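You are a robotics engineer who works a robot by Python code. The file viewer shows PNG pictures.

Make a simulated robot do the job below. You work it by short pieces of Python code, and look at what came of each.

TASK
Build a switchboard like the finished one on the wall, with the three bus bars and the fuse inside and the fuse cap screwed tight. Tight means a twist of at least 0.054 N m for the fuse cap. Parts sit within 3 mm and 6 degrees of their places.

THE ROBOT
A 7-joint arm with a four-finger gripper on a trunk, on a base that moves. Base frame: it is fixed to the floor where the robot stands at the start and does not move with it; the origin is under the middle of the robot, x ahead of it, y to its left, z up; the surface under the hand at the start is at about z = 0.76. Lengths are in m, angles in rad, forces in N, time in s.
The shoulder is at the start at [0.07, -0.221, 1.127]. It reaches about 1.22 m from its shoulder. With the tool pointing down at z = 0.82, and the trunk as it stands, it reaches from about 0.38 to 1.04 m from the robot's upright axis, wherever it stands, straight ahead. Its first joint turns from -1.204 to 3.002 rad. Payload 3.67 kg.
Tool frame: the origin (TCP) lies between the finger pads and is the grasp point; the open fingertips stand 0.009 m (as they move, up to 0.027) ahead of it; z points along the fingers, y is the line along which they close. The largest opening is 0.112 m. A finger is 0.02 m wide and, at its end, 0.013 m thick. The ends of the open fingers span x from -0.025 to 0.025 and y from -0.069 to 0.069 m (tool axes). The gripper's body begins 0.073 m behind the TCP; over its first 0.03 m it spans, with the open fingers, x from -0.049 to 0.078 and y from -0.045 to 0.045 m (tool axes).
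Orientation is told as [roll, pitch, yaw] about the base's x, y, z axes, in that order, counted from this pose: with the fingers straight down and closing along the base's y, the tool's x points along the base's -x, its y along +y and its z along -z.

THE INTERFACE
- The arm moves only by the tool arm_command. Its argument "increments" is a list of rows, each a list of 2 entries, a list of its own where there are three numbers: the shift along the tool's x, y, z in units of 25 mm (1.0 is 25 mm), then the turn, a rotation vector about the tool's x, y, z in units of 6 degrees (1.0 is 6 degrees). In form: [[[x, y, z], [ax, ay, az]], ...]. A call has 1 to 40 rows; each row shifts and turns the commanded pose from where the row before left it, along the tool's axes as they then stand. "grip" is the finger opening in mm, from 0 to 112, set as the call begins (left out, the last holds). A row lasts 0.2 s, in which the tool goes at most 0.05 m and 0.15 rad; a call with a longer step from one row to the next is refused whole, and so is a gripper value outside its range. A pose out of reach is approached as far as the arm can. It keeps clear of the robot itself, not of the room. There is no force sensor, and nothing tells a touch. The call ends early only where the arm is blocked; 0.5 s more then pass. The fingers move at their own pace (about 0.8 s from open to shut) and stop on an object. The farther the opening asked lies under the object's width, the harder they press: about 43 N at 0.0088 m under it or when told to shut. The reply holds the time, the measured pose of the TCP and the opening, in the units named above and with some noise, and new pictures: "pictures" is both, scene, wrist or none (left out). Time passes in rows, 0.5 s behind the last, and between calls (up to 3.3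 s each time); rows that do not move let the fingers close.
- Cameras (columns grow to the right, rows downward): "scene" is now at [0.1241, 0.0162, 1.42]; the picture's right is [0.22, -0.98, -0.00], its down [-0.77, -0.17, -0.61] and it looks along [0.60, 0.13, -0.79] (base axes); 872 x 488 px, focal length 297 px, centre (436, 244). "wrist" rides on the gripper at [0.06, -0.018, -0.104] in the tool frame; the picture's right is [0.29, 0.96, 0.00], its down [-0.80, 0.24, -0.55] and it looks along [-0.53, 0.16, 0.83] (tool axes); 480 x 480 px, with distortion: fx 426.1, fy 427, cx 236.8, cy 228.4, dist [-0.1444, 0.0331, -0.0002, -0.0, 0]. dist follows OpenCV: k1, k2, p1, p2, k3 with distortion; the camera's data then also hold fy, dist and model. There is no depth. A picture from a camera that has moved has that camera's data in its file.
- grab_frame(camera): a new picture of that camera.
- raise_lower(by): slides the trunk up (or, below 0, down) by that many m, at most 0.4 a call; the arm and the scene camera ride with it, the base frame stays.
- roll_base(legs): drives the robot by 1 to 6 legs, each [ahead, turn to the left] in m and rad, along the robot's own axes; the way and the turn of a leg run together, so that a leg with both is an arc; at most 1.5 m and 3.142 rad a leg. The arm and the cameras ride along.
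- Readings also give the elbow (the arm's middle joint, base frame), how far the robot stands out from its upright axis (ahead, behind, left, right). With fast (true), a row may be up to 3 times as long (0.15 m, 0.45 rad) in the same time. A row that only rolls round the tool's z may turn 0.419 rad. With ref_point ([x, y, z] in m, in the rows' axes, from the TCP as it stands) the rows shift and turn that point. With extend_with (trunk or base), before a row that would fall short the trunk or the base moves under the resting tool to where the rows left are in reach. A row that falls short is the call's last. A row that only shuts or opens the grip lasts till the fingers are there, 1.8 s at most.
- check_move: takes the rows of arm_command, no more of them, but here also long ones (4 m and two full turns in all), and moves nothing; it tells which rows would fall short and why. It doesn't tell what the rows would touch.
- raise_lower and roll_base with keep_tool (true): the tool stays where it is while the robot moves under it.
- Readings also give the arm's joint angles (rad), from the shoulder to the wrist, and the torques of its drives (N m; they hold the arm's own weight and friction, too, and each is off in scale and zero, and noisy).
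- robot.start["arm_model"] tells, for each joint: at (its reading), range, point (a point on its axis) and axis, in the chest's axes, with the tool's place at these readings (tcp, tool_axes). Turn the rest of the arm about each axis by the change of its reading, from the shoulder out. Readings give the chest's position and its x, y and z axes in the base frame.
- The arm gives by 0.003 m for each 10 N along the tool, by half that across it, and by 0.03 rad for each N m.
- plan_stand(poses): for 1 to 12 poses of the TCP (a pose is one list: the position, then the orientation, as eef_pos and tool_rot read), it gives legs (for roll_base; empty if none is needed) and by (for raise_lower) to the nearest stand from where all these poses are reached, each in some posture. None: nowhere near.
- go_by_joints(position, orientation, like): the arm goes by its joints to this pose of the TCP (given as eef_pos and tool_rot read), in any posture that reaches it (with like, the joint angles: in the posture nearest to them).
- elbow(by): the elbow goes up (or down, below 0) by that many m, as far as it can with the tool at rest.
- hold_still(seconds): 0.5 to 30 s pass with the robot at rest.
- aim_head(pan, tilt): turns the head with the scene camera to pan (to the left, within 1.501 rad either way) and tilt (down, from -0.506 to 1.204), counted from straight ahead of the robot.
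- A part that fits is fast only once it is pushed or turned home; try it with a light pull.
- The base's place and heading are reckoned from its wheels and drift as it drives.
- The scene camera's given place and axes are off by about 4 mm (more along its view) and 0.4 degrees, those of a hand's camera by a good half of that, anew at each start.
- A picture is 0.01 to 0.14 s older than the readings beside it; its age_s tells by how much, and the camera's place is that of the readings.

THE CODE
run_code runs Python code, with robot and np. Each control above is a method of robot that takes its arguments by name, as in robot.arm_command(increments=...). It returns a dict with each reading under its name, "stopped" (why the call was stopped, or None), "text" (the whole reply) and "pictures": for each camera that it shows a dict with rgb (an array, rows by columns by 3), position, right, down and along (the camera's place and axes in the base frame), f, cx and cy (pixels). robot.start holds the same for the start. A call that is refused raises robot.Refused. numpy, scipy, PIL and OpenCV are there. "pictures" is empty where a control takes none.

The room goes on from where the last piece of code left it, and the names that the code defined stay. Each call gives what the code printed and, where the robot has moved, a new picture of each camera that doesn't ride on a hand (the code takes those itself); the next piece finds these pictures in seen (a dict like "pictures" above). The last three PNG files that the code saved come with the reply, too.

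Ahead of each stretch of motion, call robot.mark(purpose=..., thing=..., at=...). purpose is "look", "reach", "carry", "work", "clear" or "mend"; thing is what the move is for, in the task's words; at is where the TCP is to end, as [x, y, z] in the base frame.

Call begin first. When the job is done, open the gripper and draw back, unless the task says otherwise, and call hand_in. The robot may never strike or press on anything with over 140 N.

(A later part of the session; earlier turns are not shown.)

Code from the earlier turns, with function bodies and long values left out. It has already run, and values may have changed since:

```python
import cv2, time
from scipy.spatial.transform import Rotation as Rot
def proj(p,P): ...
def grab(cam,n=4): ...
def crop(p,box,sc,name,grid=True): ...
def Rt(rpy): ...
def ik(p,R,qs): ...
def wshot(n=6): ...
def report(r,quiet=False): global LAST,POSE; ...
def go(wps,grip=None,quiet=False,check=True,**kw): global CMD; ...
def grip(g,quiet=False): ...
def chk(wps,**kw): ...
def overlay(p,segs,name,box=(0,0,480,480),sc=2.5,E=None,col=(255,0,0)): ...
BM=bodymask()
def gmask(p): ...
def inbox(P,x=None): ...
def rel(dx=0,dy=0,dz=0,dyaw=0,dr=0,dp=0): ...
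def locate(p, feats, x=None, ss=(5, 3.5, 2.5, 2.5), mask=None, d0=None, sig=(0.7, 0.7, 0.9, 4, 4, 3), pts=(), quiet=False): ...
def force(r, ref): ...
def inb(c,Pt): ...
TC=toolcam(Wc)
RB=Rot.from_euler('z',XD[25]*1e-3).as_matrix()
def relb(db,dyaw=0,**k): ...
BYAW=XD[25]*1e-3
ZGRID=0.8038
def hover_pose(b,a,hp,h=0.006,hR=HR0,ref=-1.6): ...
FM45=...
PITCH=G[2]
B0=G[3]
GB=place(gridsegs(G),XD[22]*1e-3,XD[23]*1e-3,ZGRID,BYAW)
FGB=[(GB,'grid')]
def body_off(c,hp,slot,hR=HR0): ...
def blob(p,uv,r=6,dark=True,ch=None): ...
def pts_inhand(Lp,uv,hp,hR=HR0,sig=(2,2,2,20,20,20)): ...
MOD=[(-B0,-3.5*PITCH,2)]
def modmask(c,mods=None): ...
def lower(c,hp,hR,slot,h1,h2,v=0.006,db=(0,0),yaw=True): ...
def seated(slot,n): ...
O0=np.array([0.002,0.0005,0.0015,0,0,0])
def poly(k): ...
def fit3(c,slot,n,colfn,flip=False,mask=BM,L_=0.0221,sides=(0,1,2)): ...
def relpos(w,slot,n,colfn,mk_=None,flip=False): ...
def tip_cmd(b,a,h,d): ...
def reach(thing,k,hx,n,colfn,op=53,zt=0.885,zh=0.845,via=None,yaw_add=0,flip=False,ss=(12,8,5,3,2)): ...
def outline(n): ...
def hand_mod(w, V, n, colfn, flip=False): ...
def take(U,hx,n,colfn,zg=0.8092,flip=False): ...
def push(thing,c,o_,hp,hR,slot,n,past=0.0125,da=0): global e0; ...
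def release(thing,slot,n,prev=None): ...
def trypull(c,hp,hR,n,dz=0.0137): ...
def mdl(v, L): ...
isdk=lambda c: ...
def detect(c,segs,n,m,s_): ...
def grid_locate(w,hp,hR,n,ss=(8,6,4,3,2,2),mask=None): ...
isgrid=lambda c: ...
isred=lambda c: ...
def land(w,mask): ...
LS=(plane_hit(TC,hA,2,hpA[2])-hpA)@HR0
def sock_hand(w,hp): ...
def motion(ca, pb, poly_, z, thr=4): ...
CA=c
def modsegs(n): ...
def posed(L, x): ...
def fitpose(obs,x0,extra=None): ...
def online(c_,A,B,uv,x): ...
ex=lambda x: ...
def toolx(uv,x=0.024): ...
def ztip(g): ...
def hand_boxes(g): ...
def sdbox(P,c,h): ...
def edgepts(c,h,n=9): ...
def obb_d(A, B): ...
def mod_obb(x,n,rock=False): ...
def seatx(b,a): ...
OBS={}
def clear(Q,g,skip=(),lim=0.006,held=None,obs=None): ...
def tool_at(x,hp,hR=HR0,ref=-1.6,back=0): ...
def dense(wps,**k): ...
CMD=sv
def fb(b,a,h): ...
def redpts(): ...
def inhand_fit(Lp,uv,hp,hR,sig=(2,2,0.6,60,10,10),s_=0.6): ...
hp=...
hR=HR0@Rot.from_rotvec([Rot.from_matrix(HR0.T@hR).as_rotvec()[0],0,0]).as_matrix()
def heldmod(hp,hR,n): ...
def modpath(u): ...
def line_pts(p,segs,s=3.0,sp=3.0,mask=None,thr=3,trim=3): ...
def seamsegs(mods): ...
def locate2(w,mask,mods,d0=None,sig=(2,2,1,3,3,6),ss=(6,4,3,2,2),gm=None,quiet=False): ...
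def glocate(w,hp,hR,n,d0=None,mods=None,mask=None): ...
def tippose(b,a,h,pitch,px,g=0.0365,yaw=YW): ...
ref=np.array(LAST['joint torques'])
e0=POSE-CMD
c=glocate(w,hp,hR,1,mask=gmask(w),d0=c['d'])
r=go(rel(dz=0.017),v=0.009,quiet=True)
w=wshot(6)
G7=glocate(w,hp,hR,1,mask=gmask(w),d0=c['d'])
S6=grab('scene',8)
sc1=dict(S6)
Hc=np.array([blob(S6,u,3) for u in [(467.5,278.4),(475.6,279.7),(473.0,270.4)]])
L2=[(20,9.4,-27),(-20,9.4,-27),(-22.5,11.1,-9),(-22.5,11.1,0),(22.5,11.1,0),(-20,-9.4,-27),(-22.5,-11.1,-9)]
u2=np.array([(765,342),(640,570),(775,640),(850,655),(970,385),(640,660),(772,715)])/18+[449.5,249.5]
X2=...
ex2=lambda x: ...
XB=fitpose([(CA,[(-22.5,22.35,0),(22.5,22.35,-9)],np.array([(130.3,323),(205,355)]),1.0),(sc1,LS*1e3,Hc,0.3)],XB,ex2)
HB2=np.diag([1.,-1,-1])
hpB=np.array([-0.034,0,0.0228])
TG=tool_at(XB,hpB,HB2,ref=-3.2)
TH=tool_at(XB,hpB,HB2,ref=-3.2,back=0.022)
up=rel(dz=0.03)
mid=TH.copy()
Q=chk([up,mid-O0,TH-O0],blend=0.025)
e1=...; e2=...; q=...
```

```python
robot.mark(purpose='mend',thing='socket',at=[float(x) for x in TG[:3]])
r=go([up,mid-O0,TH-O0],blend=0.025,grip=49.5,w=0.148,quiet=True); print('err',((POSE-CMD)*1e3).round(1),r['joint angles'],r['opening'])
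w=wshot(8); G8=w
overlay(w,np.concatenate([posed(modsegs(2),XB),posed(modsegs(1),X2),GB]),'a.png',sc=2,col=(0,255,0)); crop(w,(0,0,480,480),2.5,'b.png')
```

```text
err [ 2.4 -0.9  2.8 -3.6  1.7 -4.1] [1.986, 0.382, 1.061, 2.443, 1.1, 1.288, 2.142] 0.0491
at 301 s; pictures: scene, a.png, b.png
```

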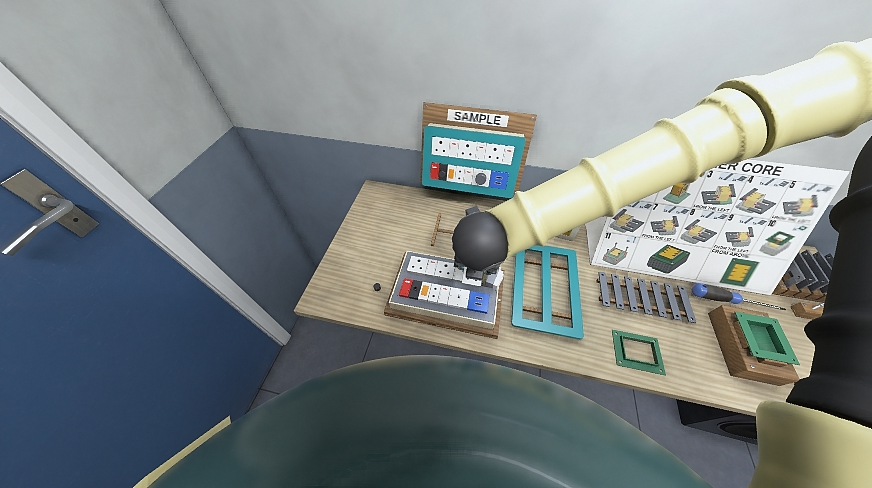

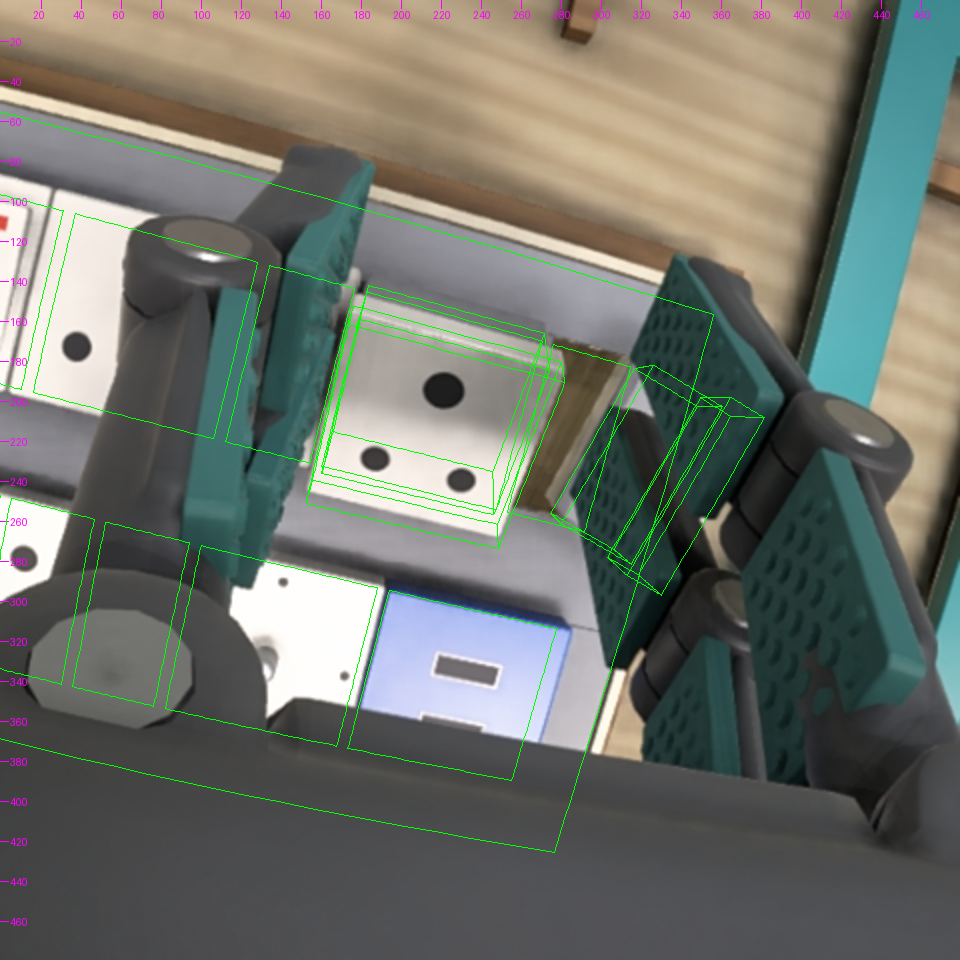

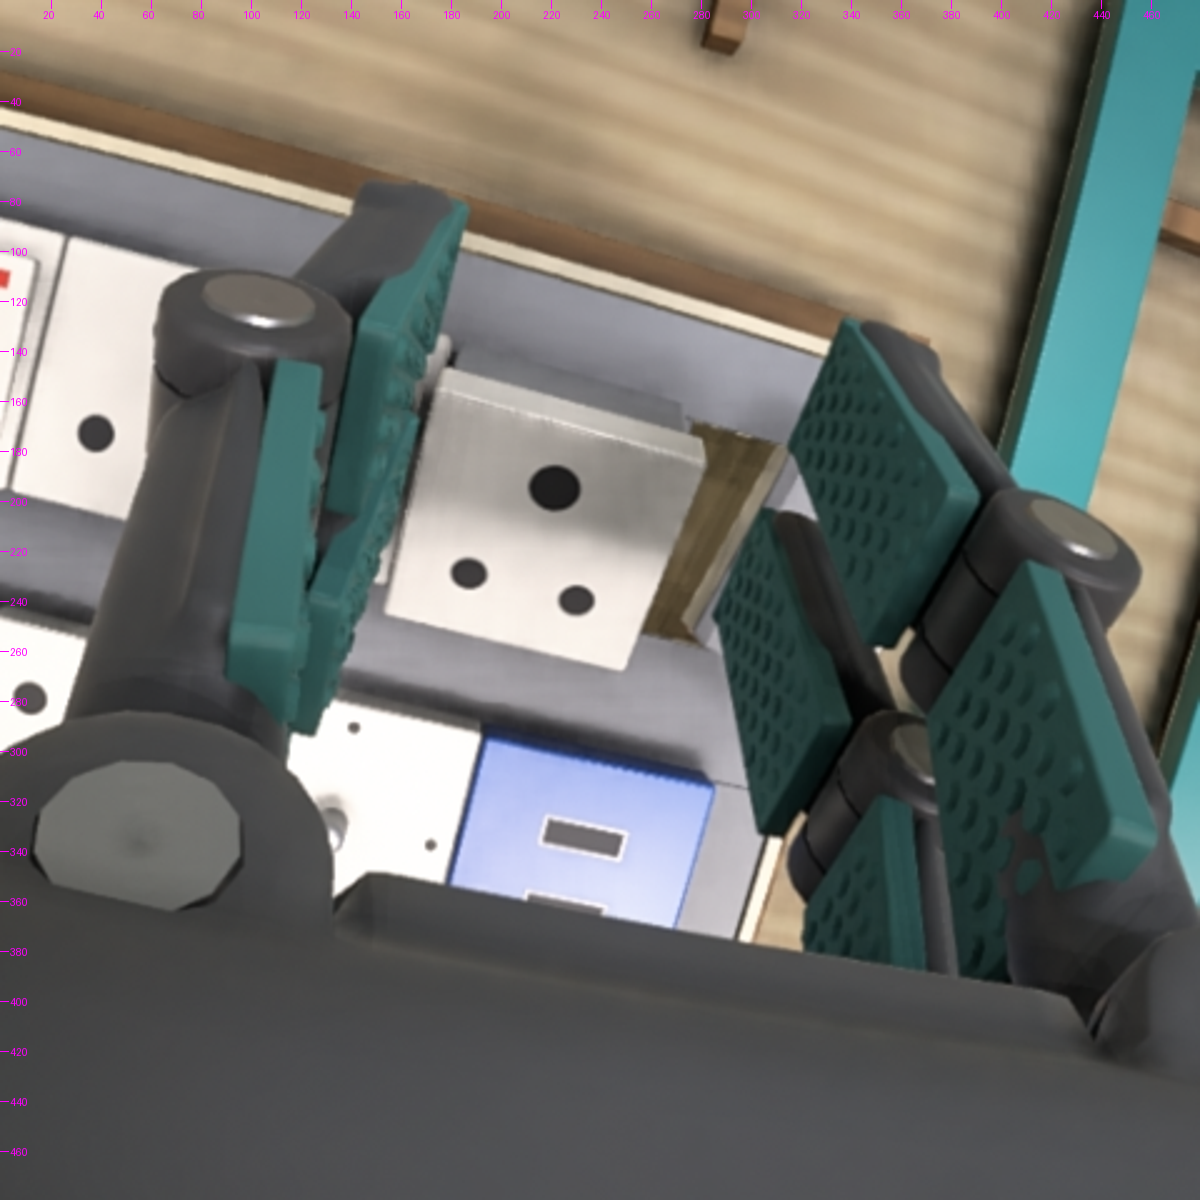

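```python
crop(G8,(140,120,340,280),7,'a.png')
pts_=[(fb(-10.5,-56.25,9.0),np.array([192.5,293.5])),(fb(55.5,33.75,9.0),np.array([26.5,94])),(fb(10.5,33.75,9.0),np.array([3,195]))]
print([proj(G8,P) for P,_ in pts_])
c0=locate(G8,FGB,ss=(5,4,3,2),mask=gmask(G8)|modmask(G8),sig=(3,3,2,4,4,6),pts=pts_*2)
c0=locate2(G8,gmask(G8),MOD,d0=c0['d'],sig=(3,3,2,4,4,6),ss=(3,2,2))
overlay(c0,np.concatenate([GB,seamsegs(MOD)]),'b.png',E=c0['E'][0],sc=2.5)
```

```text
[array([192.8409, 295.3692]), array([28.3021, 97.8891]), array([  4.4266, 200.2495])]
wobble [-1.5 -1.1 -1.2  2.7  1.3 -2. ] [('grid', 128, 0.06)] tcp [0.6071 0.4033 0.8778] [-0.0044  0.4873  3.0805]
wobble [-1.3  2.2 -1.3 -7.6  1.9 -3.8] 129 120 50 48 {2: 0.2, 8: 0.3, 12: -0.0} tcp box [ 32.5 -57.1 877.7] [0.0073 0.4874 3.0843]
at 301 s; pictures: a.png, b.png
```

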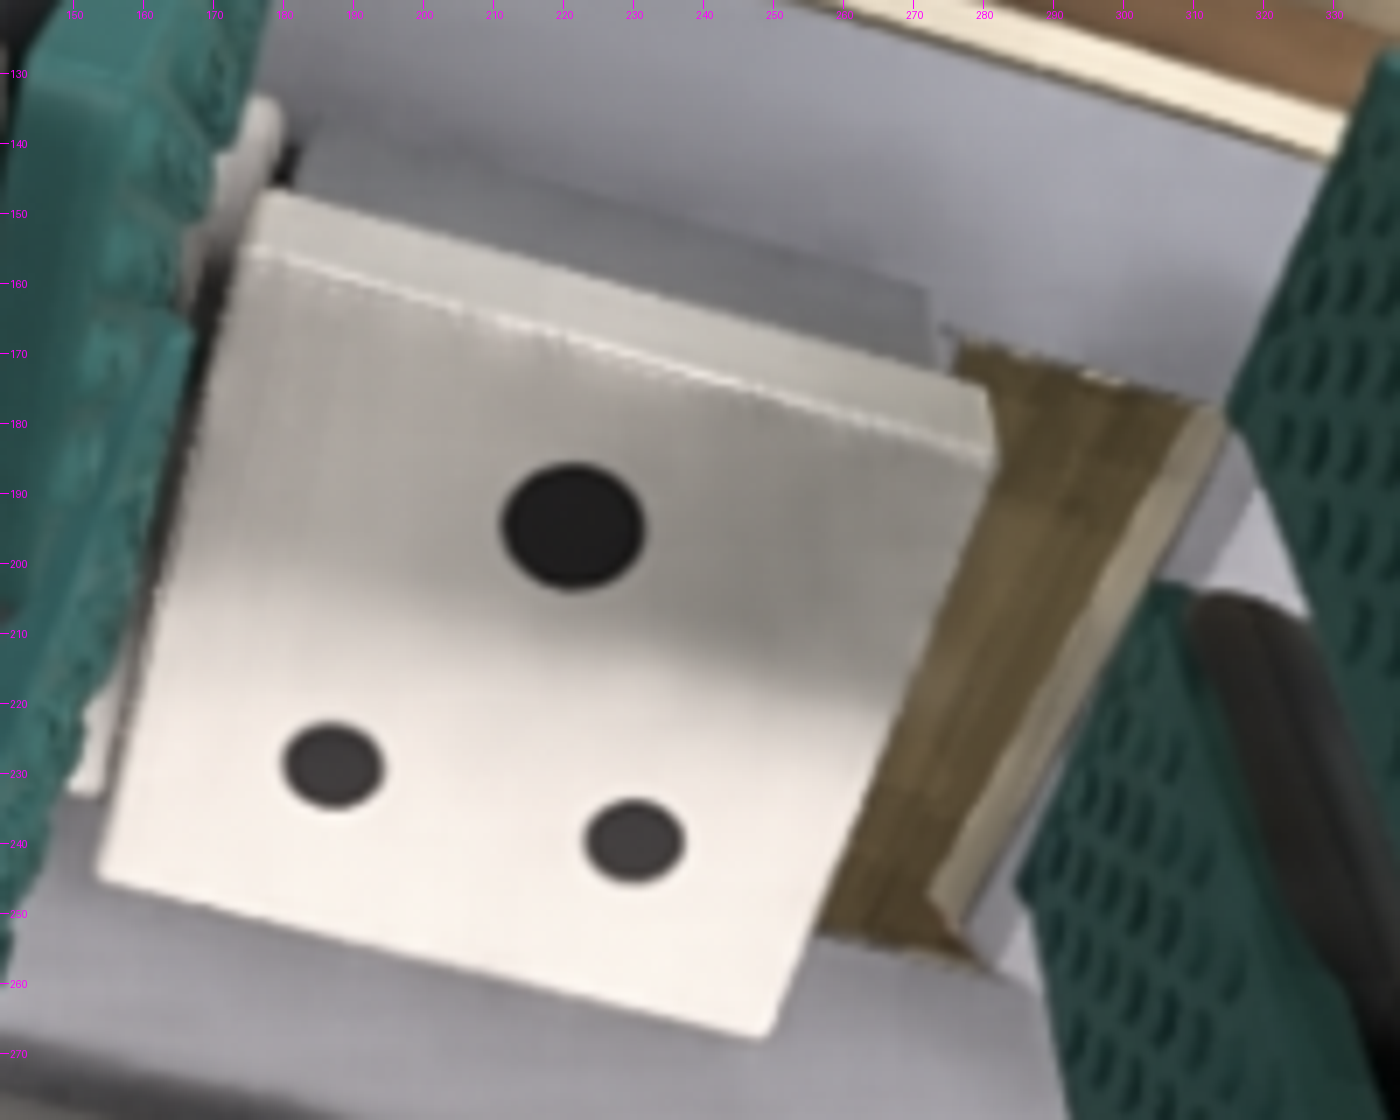

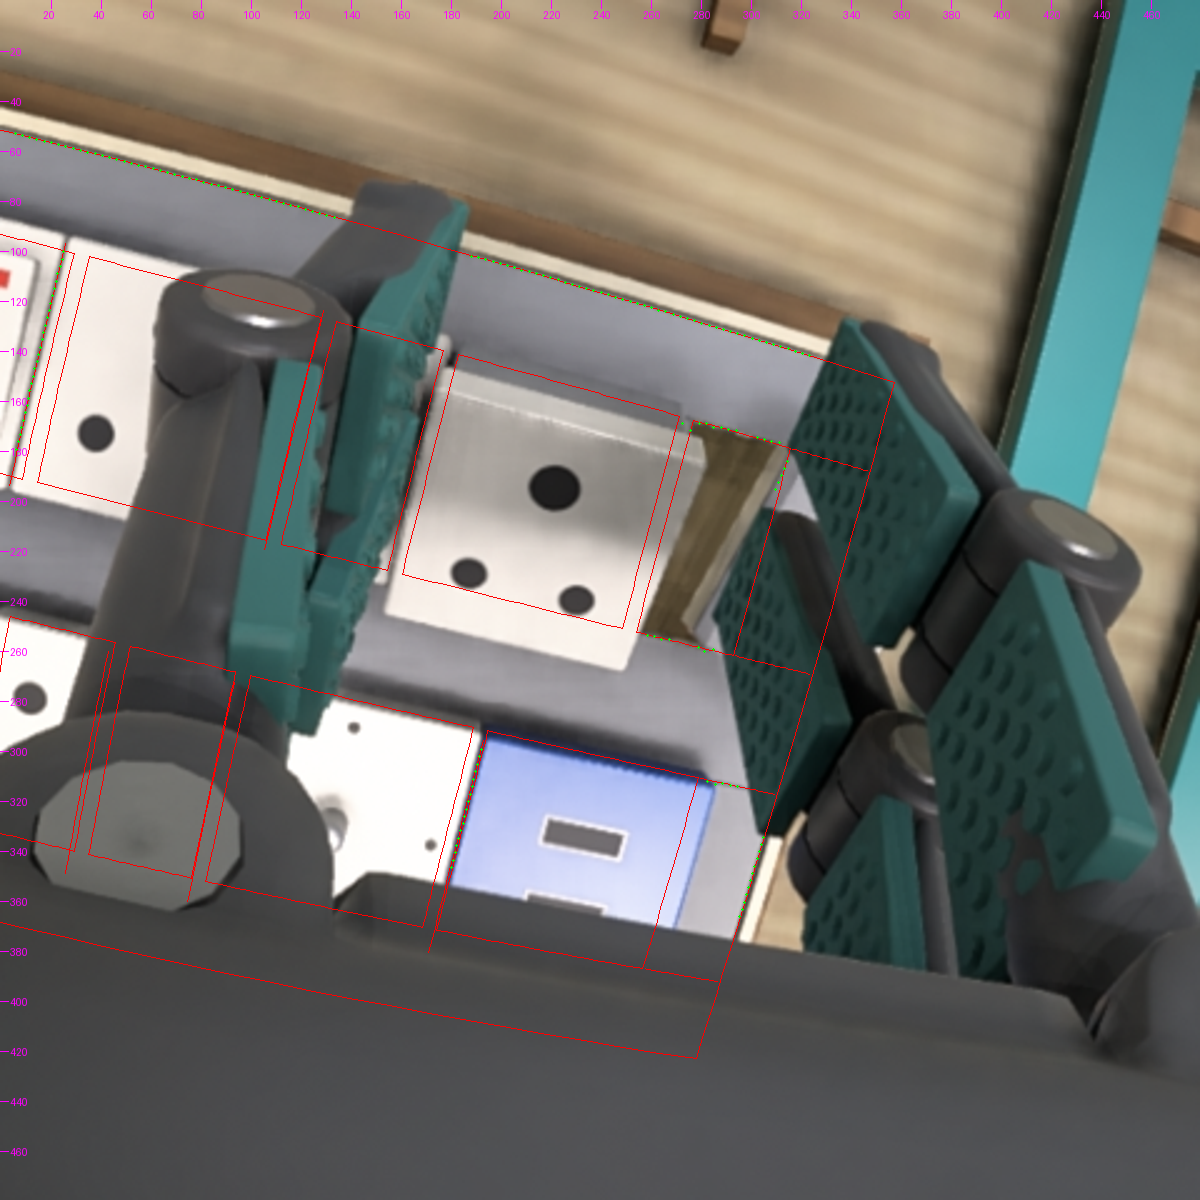

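```python
uvh=np.array([blob(G8,u,r_) for u,r_ in [((187,229),11),((230,239.5),11),((221,194.5),14)]])
LB_=[(22.3,22.2,-8.9),(22.3,-22.2,-8.9),(-22.3,22.2,-0.1),(-22.3,-22.2,-0.1),(19.9,-20.5,-26.9)]; uB=np.array([(177,145.5),(280.3,175),(153,245.3),(249,268.2),(272,161)])
XB=fitpose([(c0,LS*1e3,uvh,0.25),(c0,LB_,uB,0.7),(CA,[(-22.5,22.35,0),(22.5,22.35,-9)],np.array([(130.3,323),(205,355)]),1.5)],XB,lambda x:np.r_[(inbox(posed([-0.0225,0,-0.009],x))[2]-ZGRID)*1e3/0.5])
ex3=lambda x:np.array([(inbox(posed([0,-0.0111,-0.009],x))[2]-ZGRID)*1e3/0.5,(Rot.from_rotvec(x[3:]).as_matrix()[2,0])*200,online(c0,(-20,-9.4,-27),(20,-9.4,-27),(309,178),x)/0.7])
X2=fitpose([(sc1,L2,u2,0.6),(c0,[(-20,-9.4,-27)],np.array([(271.7,247)]),0.7)],X2,ex3)
print(Rot.from_rotvec(X2[3:]).as_euler('xyz',degrees=True))
overlay(c0,np.concatenate([posed(modsegs(2),XB),posed(modsegs(1),X2)]),'a.png',box=(140,120,390,310),sc=6,col=(0,255,0))
OBS['sB']=mod_obb(XB,2); OBS['s2']=mod_obb(X2,1,True)
for hx in(-0.034,-0.036,-0.038):
  for hy in(0,0.0007):
    q=tool_at(XB,[hx,hy,0.0228],HB2,ref=-3.2); print(hx,hy,q.round(4),clear(q,0.0491,lim=0.005))
hp_now=c0['R'].T@(posed([0,0,0],XB)-c0['t']); print(hp_now*1e3,Rot.from_matrix(HB2.T@c0['R'].T@RB@Rot.from_rotvec(XB[3:]).as_matrix()).as_rotvec()*1e3)
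```

```text
pose [ 25.  -55.8  18.6] [ -0.1 -28.3   0.2] sd [0.1 0.1 0.4 0.5 0.5 0.2] res [-0.4 -0.4  0.8 -1.2 -0.1 -0.3 -0.7  2.7  0.6  1.3 -0.7  1.2 -0.4  1.2  0.1  0.4  0.7 -0.9  2.5  1.3  0.1]
pose [  29.7 -118.8   10.1] [ 89.5 -10.6 -10.5] sd [0.4 0.3 0.5 2.1 0.6 0.6] res [-1.2 -1.6  0.6 -0.8 -0.  -1.5 -0.7 -0.4 -1.4 -0.5 -1.1 -2.4 -2.  -0.6  0.5  1.4 -2.   0.4 -0.9]
[ 89.9961  -0.1045 -13.4426]
-0.034 0 [ 0.6189  0.405   0.8586  0.0028  0.4935 -3.1999] {'sB': (np.float64(2.2), ('f', -1, -1), 0), 's2': (np.float64(-1.1), ('f', 1, -1), 0)}
-0.034 0.0007 [ 0.619   0.4057  0.8586  0.0028  0.4935 -3.1999] {'sB': (np.float64(1.5), ('f', 1, -1), 0), 's2': (np.float64(-0.4), ('f', 1, -1), 0)}
-0.036 0 [ 0.6207  0.4049  0.8596  0.0028  0.4935 -3.1999] {'sB': (np.float64(2.2), ('f', -1, -1), 0), 's2': (np.float64(-0.4), ('f', 1, -1), 0)}
-0.036 0.0007 [ 0.6207  0.4056  0.8596  0.0028  0.4935 -3.1999] {'sB': (np.float64(1.5), ('f', 1, -1), 0), 's2': (np.float64(0.0), ('f', 1, -1), 0)}
-0.038 0 [ 0.6224  0.4048  0.8605  0.0028  0.4935 -3.1999] {'sB': (np.float64(2.2), ('f', -1, -1), 0), 's2': (np.float64(0.5), ('f', 1, -1), 0)}
-0.038 0.0007 [ 0.6225  0.4055  0.8605  0.0028  0.4935 -3.1999] {'sB': (np.float64(1.5), ('f', 1, -1), 0), 's2': (np.float64(0.7), ('f', 1, -1), 0)}
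[-32.4454  -1.6933  45.2845] [ 4.0422 -6.1277 -0.9345]
at 301 s; pictures: a.png
```

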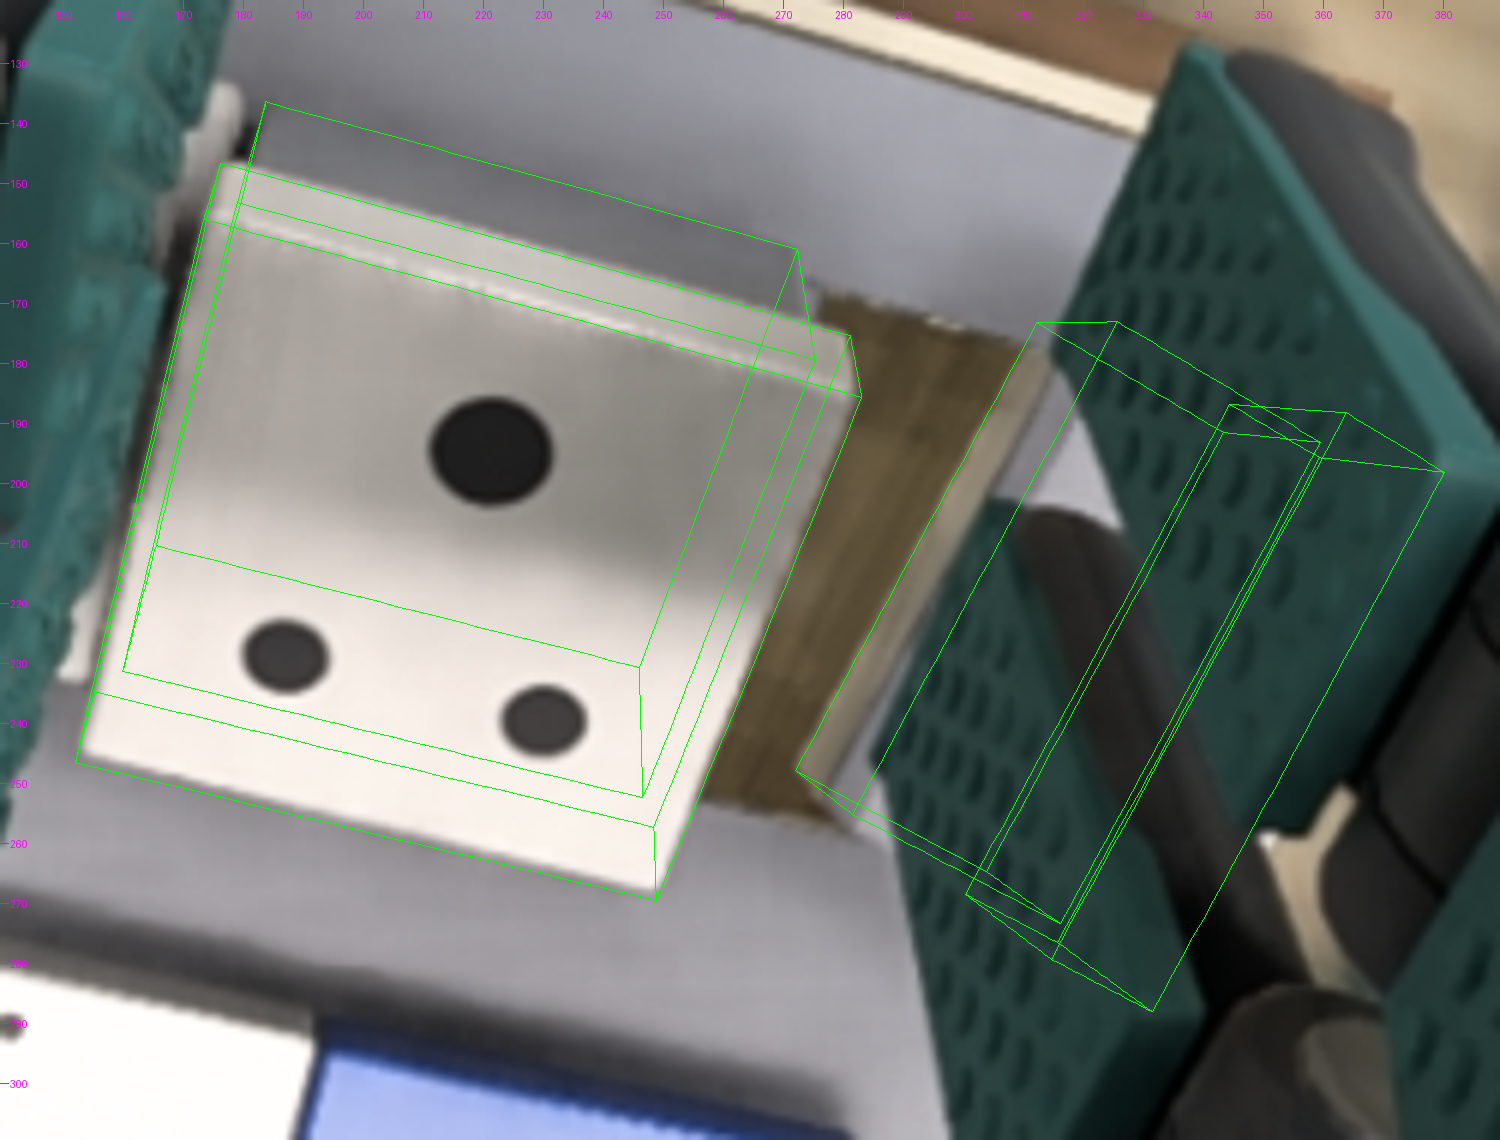

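```python
hpB=np.array([-0.037,0.0004,0.0225]); dl=hp_now-hpB; Rm=c0['R']
Tm=CMD.copy(); Tm[:3]+=Rm@(dl*[1,1,0.3]); T=CMD.copy(); T[:3]+=Rm@(dl-[0,0,0.009]); T[4]+=0.004
r=go([Tm,T],v=0.012,blend=0.003,quiet=True); print(POSE)
def sockB(w,hp,sig=(3,3,3,8,8,8)):
    uv=np.array([blob(w,x,r_) for x,r_ in zip(proj(TC,LS@HB2.T+hp),(12,12,15))]); return pts_inhand(LS,uv,hp,hR=HB2,sig=sig)
w=wshot(6); hq,hRq=sockB(w,hpB+[0,0,0.009],sig=(3,3,1,8,8,8)); print(hq*1e3)
overlay(dict(TC,rgb=w['rgb']),modsegs(2)@hRq.T+hq,'a.png',box=(100,100,400,360),sc=4,col=(0,255,0))
```

```text
[ 0.6192  0.4062  0.869   0.0005  0.4891 -3.1977]
d [-0.05  0.28  0.01 -0.92  6.05 -4.16] res [-0.11 -0.06  0.17 -0.08 -0.05  0.13]
[-37.05     0.6801  31.5057]
at 301 s; pictures: scene, a.png
```

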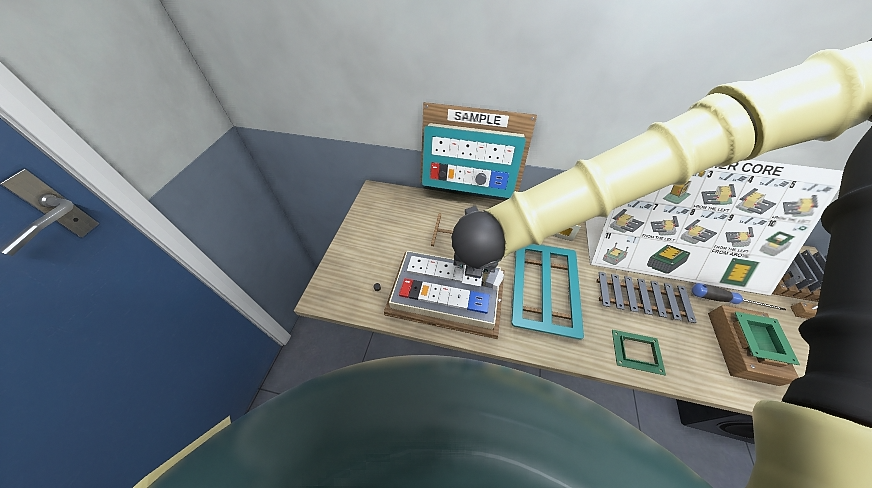

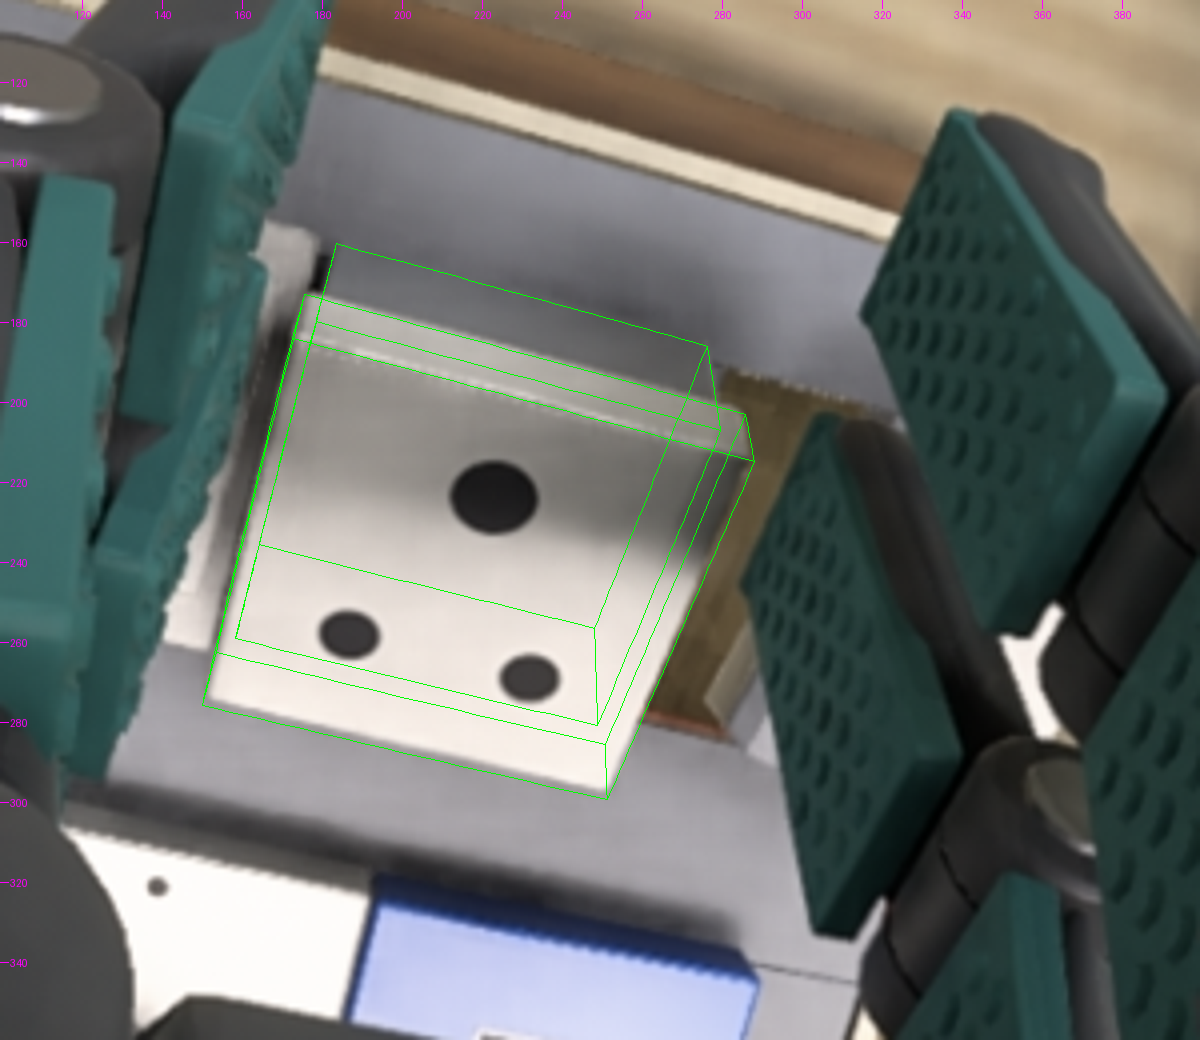

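```python
T=CMD.copy(); T[:3]+=Rt(CMD[3:])@[0,0.0003,0.009]
ref=np.array(LAST['joint torques']); r=go(T,v=0.009,quiet=True); print(POSE,force(r,ref))
r=grip(0,quiet=True); print(r['opening'],POSE,force(r,ref))
w=wshot(6); hq,hRq=sockB(w,np.array([-0.037,0,0.0225]),sig=(3,3,1,15,15,15)); print(hq*1e3)
overlay(dict(TC,rgb=w['rgb']),modsegs(2)@hRq.T+hq,'a.png',box=(100,100,400,360),sc=4,col=(0,255,0)); G9=w
```

```text
[ 0.6234  0.4049  0.8615 -0.0019  0.4897 -3.1978] [ 0.15 -0.19  0.22  0.11  0.13  0.1 ]
0.0446 [ 0.6234  0.4051  0.8615 -0.0005  0.49   -3.1965] [ 0.06 -1.    0.71 -0.02  0.04  0.13]
d [-0.48  0.05  0.54 -0.76 10.55 -7.34] res [-0.12 -0.04  0.14 -0.03 -0.02  0.07]
[-37.4779   0.0537  23.0371]
at 303 s; pictures: scene, a.png
```

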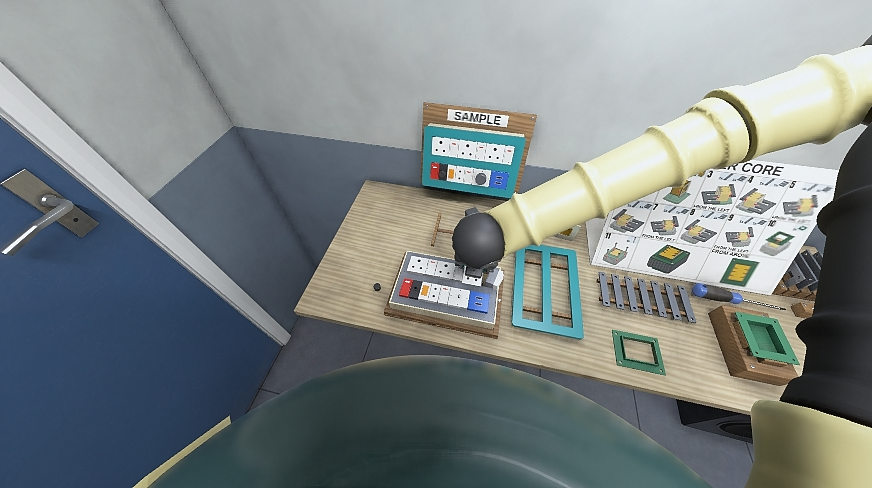

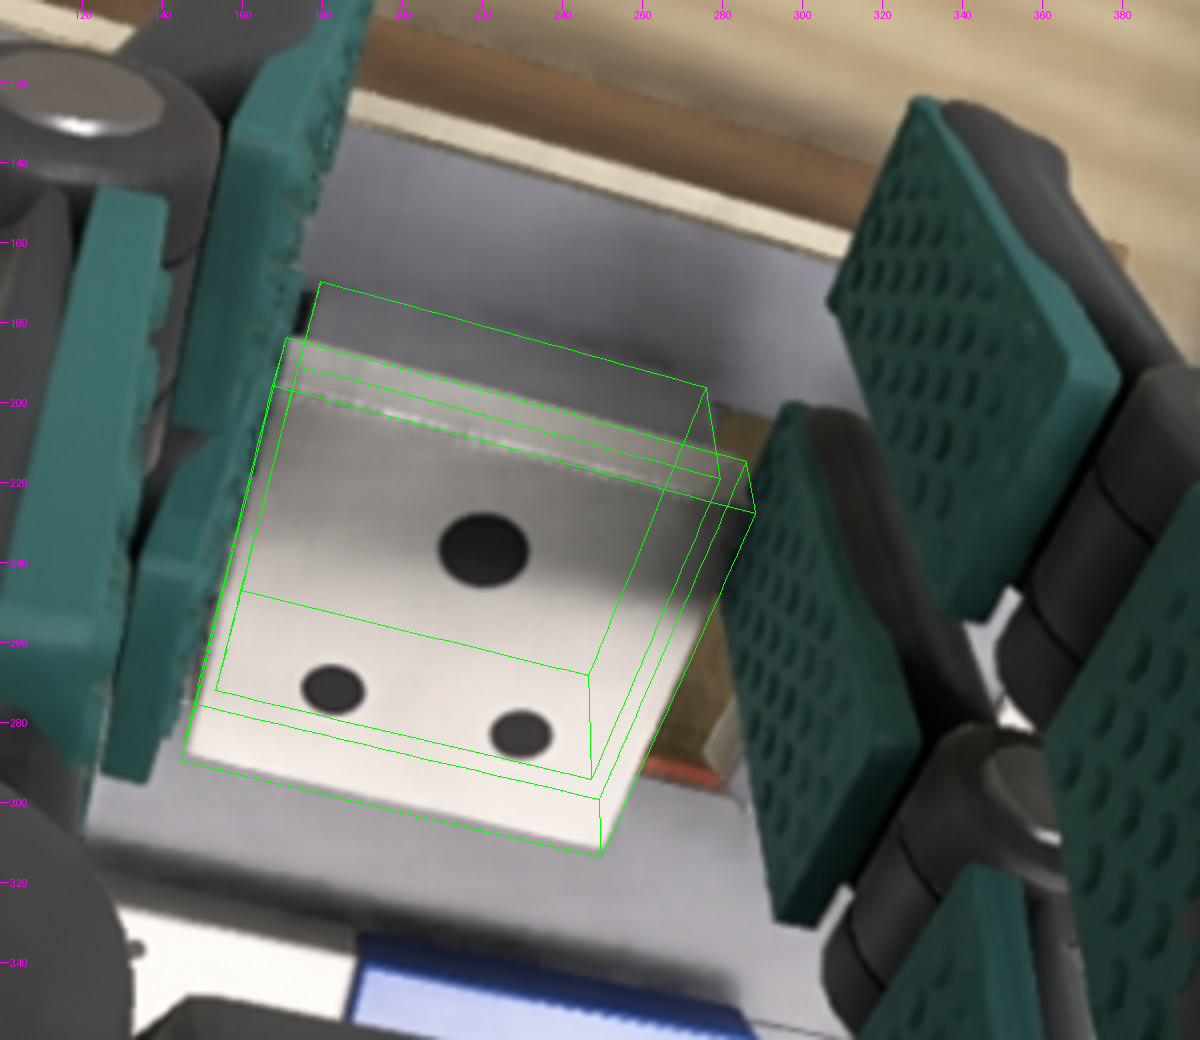

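```python
hp=hq.copy(); hp[1]=0; hR=HB2@Rot.from_rotvec([0,0.006,-0.004]).as_matrix(); slot=(B0,-2.5*PITCH)
Tnow=tool_at(XB,hp,hR,ref=-3.2); Eo=Tnow-CMD; print('offset now',Eo*1e3)
def modpathB(u):
    b0=inbox(posed([0.02,0,-0.027],XB)); b1=np.array([slot[0]+0.02,slot[1],ZGRID+0.0055]); th=XB[4]*(1-u)
    bc=b0+(b1-b0)*np.array([u**2,min(1,2*u),min(1,2*u)])+[0,0,0.001*np.sin(np.pi*u)]
    Rr=Rot.from_rotvec([0,th,0]).as_matrix(); fc=bc+Rr@[-0.02,0,0.027]
    return np.r_[(fc-[0,0,ZGRID])*1e3,0,th,0]
us=[0.15,0.4,0.7,1]; W=[tool_at(modpathB(u),hp,hR,ref=-3.2) for u in us]
for u,q in zip(us,W): print(u,q.round(4),clear(q,0.0445,skip=('sB','box'),held=heldmod(hp,hR,2),lim=0.004))
robot.mark(purpose='mend',thing='socket',at=[float(x) for x in hover_pose(*slot,hp,h=-0.007,hR=hR,ref=-3.2)[:3]])
E1=np.r_[Eo[:3],0,0,0]
wps=[q-(Eo*(1-u)+E1*u) for u,q in zip(us,W)]
r=go(wps,v=0.015,w=0.08,blend=0.02,quiet=True); print('err',((POSE-CMD)*1e3).round(1),'open',r['opening'])
def hmask(hp,hR,n):
    m=np.zeros((480,480),np.uint8); cv2.fillConvexPoly(m,cv2.convexHull(proj(TC,modsegs(n).reshape(-1,3)@hR.T+hp).astype(np.int32)),1); return cv2.dilate(m,np.ones((7,7)))>0
w=wshot(6); hq,hRq=sockB(w,hp,sig=(3,3,1,15,15,15)); c=glocate(w,hp,hR,2,mask=hmask(hp,hR,2)|FM45|BM); body_off(c,hp,slot,hR=hR); overlay(c,np.concatenate([GB,seamsegs(MOD),modsegs(2)@(c['R']@hR).T+c['R']@hp+c['t']]),'a.png',E=c['E'][0],sc=2.5)
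```

```text
offset now [ 0.3531 -0.6824  2.2957  2.7786  8.4286 -0.2376]
0.15 [ 0.6255  0.4045  0.8619  0.0018  0.4255 -3.1994] {'s2': (np.float64(2.9), ('f', 1, -1), 0), 'sw22': (np.float64(-0.1), ('held', 0), 0)}
0.4 [ 0.6317  0.4039  0.8632  0.0012  0.3021 -3.1996] {'sw22': (np.float64(1.9), ('held', 1), 0)}
0.7 [ 0.6387  0.4033  0.8624  0.0006  0.154  -3.1997] {'sw22': (np.float64(2.0), ('held', 1), 0)}
1 [ 0.645   0.4029  0.8596  0.      0.006  -3.1998] {'sw22': (np.float64(2.0), ('held', 1), 0)}
err [ 2.4  0.5  0.8 -0.8  0.9 -0.5] open 0.0446
d [-0.26  0.09  0.27 -1.72  6.07 -6.11] res [-0.06 -0.02  0.08 -0.02 -0.01  0.04]
wobble [-0.9 -0.   1.  -1.7 -0.1 -0.4] 107 121 tcp box [ 71.5 -55.3 859.1] [0.0009 0.007  3.0825]
body off mm [1.16 0.82 4.97] rot mrad [-0.9 -1.  -0.9]
at 305 s; pictures: scene, a.png
```

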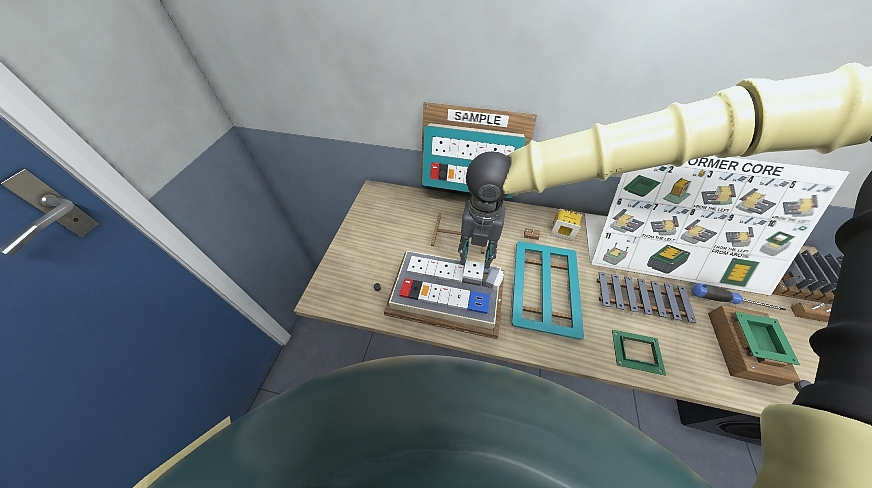

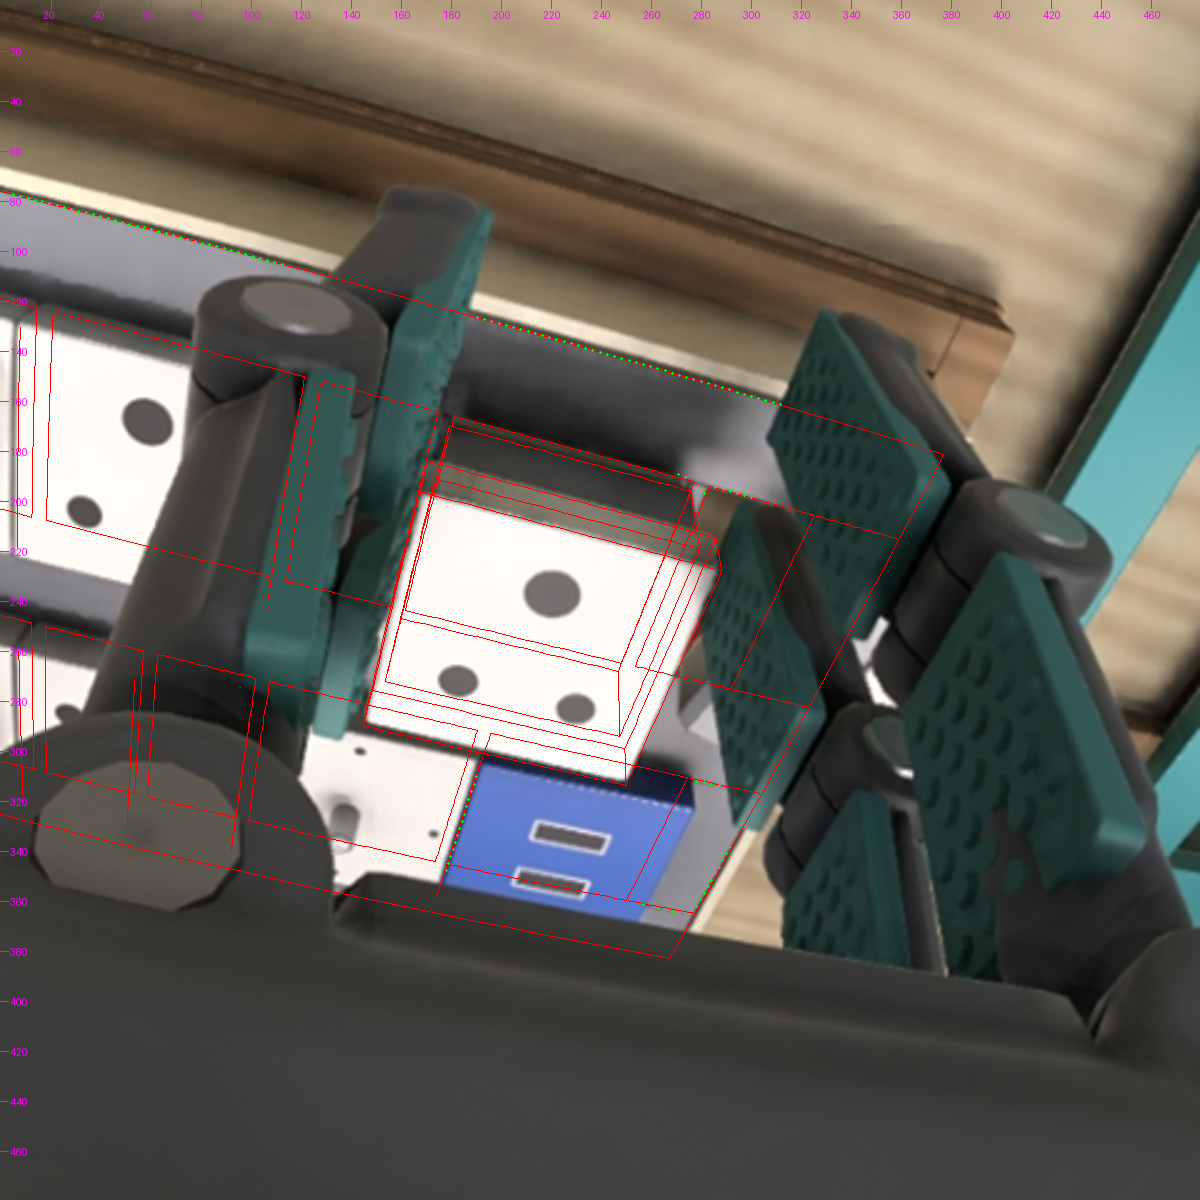

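```python
ref=np.array(LAST['joint torques']); e0=POSE-CMD
r=lower(c,hp,hR,slot,0.0035,-0.0015,v=0.005,db=(0,0)); F=force(r,ref); print('derr',((POSE-CMD-e0)*1e3).round(1),'F',F)
w=wshot(6); hq,hRq=sockB(w,hp,sig=(3,3,1,15,15,15)); c=glocate(w,hp,hR,2,mask=hmask(hp,hR,2)|FM45|BM); o_,rv=body_off(c,hp,slot,hR=hR)
if abs(o_[0])<0.0009 and abs(o_[1])<0.0009 and o_[2]<0.0003 and np.linalg.norm(hq-hp)<0.0006:
    r=go(relb([-o_[0]*0.5,-o_[1]*0.5,-0.007-o_[2]]),v=0.006,quiet=True); F=force(r,ref); print('derr',((POSE-CMD-e0)*1e3).round(1),'F',F)
    w=wshot(6); hq,hRq=sockB(w,hp,sig=(3,3,1,15,15,15)); c=glocate(w,hp,hR,2,mask=hmask(hp,hR,2)|FM45|BM); o_,rv=body_off(c,hp,slot,hR=hR)
overlay(c,np.concatenate([GB,modsegs(2)@(c['R']@hR).T+c['R']@hp+c['t']]),'a.png',E=c['E'][0],box=(100,100,400,400),sc=3.5)
```

```text
derr [-0.4 -0.4  0.4 -1.8  2.5 -1.4] F [ 0.85  0.6   1.   -0.18  0.32  0.06]
d [-0.27  0.09  0.29 -1.81  5.97 -6.08] res [-0.07 -0.02  0.08 -0.02 -0.01  0.04]
wobble [-0.3  0.2  0.8 -1.3  0.2  0.8] 100 106 tcp box [ 70.4 -56.2 852.8] [-0.0014  0.0093  3.0823]
body off mm [ 0.21  0.05 -1.4 ] rot mrad [ 1.4 -3.2 -1.1]
derr [ 0.3 -0.5  0.9 -0.4  1.6 -1.9] F [-0.26  1.48  0.43 -0.17  0.01 -0.04]
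d [-0.27  0.09  0.29 -1.86  5.93 -6.12] res [-0.07 -0.01  0.08 -0.02 -0.01  0.04]
wobble [-0.8  0.3  0.3 -0.9  0.4  2.8] 86 93 tcp box [ 70.4 -56.  847.2] [-0.0003  0.0082  3.0838]
body off mm [ 0.15  0.05 -6.95] rot mrad [ 0.3 -2.2  0.4]
at 307 s; pictures: scene, a.png
```

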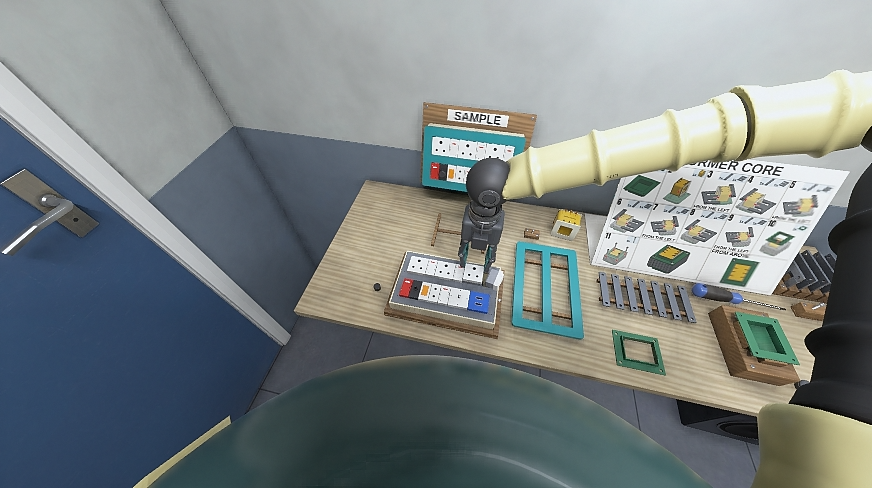

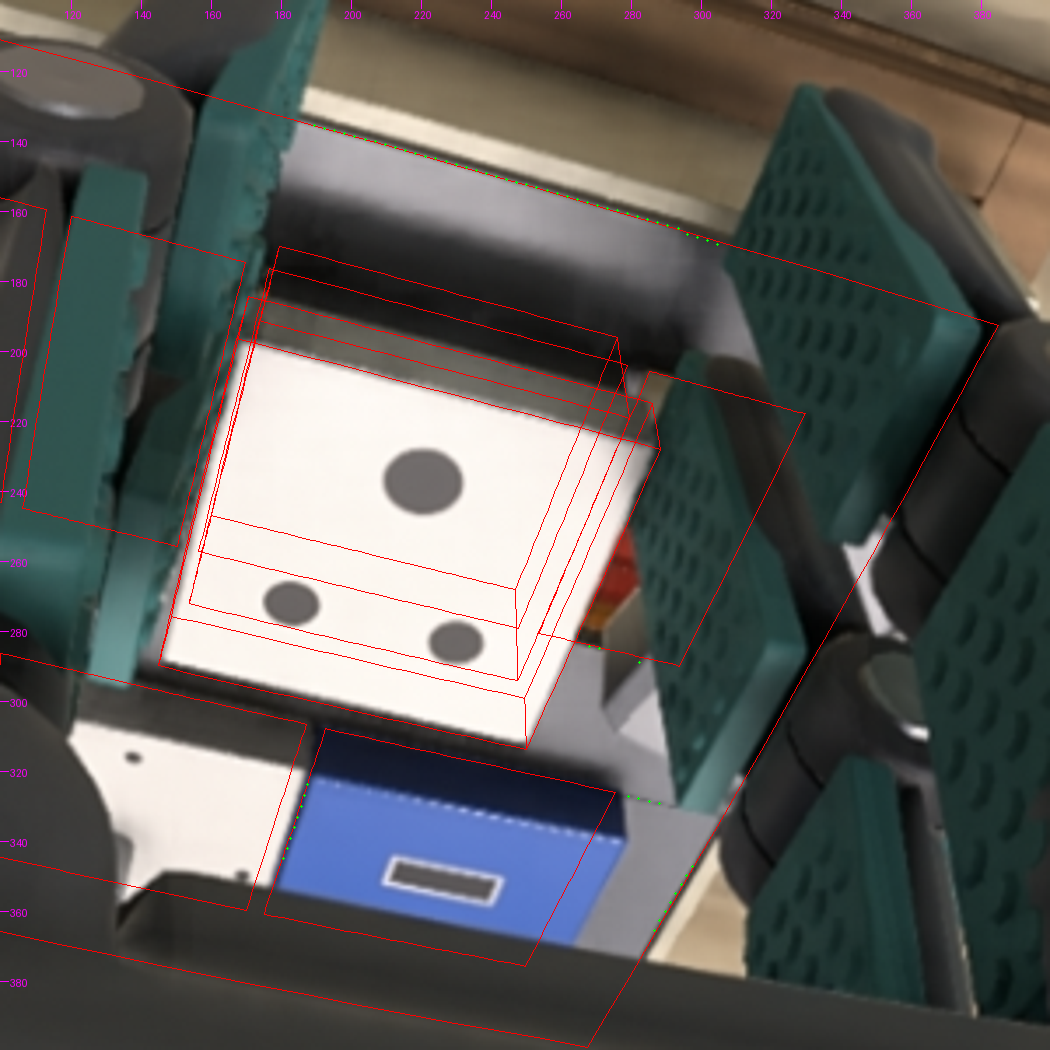

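```python
r=grip(49.5,quiet=True); w=wshot(5)
hs=c['R'].T@(fb(33,-56.25,9.2)-c['t']); hq,hRq=sockB(w,hs,sig=(2,2,3,15,15,15)); print('socket face',(inb(c,hq)-[0,0,ZGRID])*1e3)
assert abs(inb(c,hq)[2]-ZGRID-0.0092)<0.003
MOD.append((slot[0],slot[1],2)); OBS['sB']=mod_obb(seatx(*slot),2)
robot.mark(purpose='work',thing='socket',at=[float(x) for x in fb(33,-56.25,9.2+29)])
r=go(relb([-0.0372,-0.0003,0.0],dp=-0.006),grip=12,v=0.02,quiet=True); print(r['opening'],POSE-CMD)
w=wshot(5); c=glocate(w,hp,hR,2,mask=gmask(w)); overlay(c,np.concatenate([GB,seated(slot,2)]),'a.png',E=c['E'][0],sc=2); G10=c
```

```text
d [-1.07 -0.2  -0.88 -2.49  5.31 -3.19] res [-0.04 -0.01  0.05 -0.03 -0.    0.03]
socket face [ 31.9252 -56.0592  10.0745]
0.012 [ 0.0024 -0.0004  0.0009 -0.0013  0.0004 -0.0012]
wobble [-1.8 -0.  -0.1 -3.3 -3.6 -1.3] 225 238 tcp box [ 32.9 -57.7 845.9] [0.0019 0.0042 3.0809]
at 309 s; pictures: scene, a.png
```

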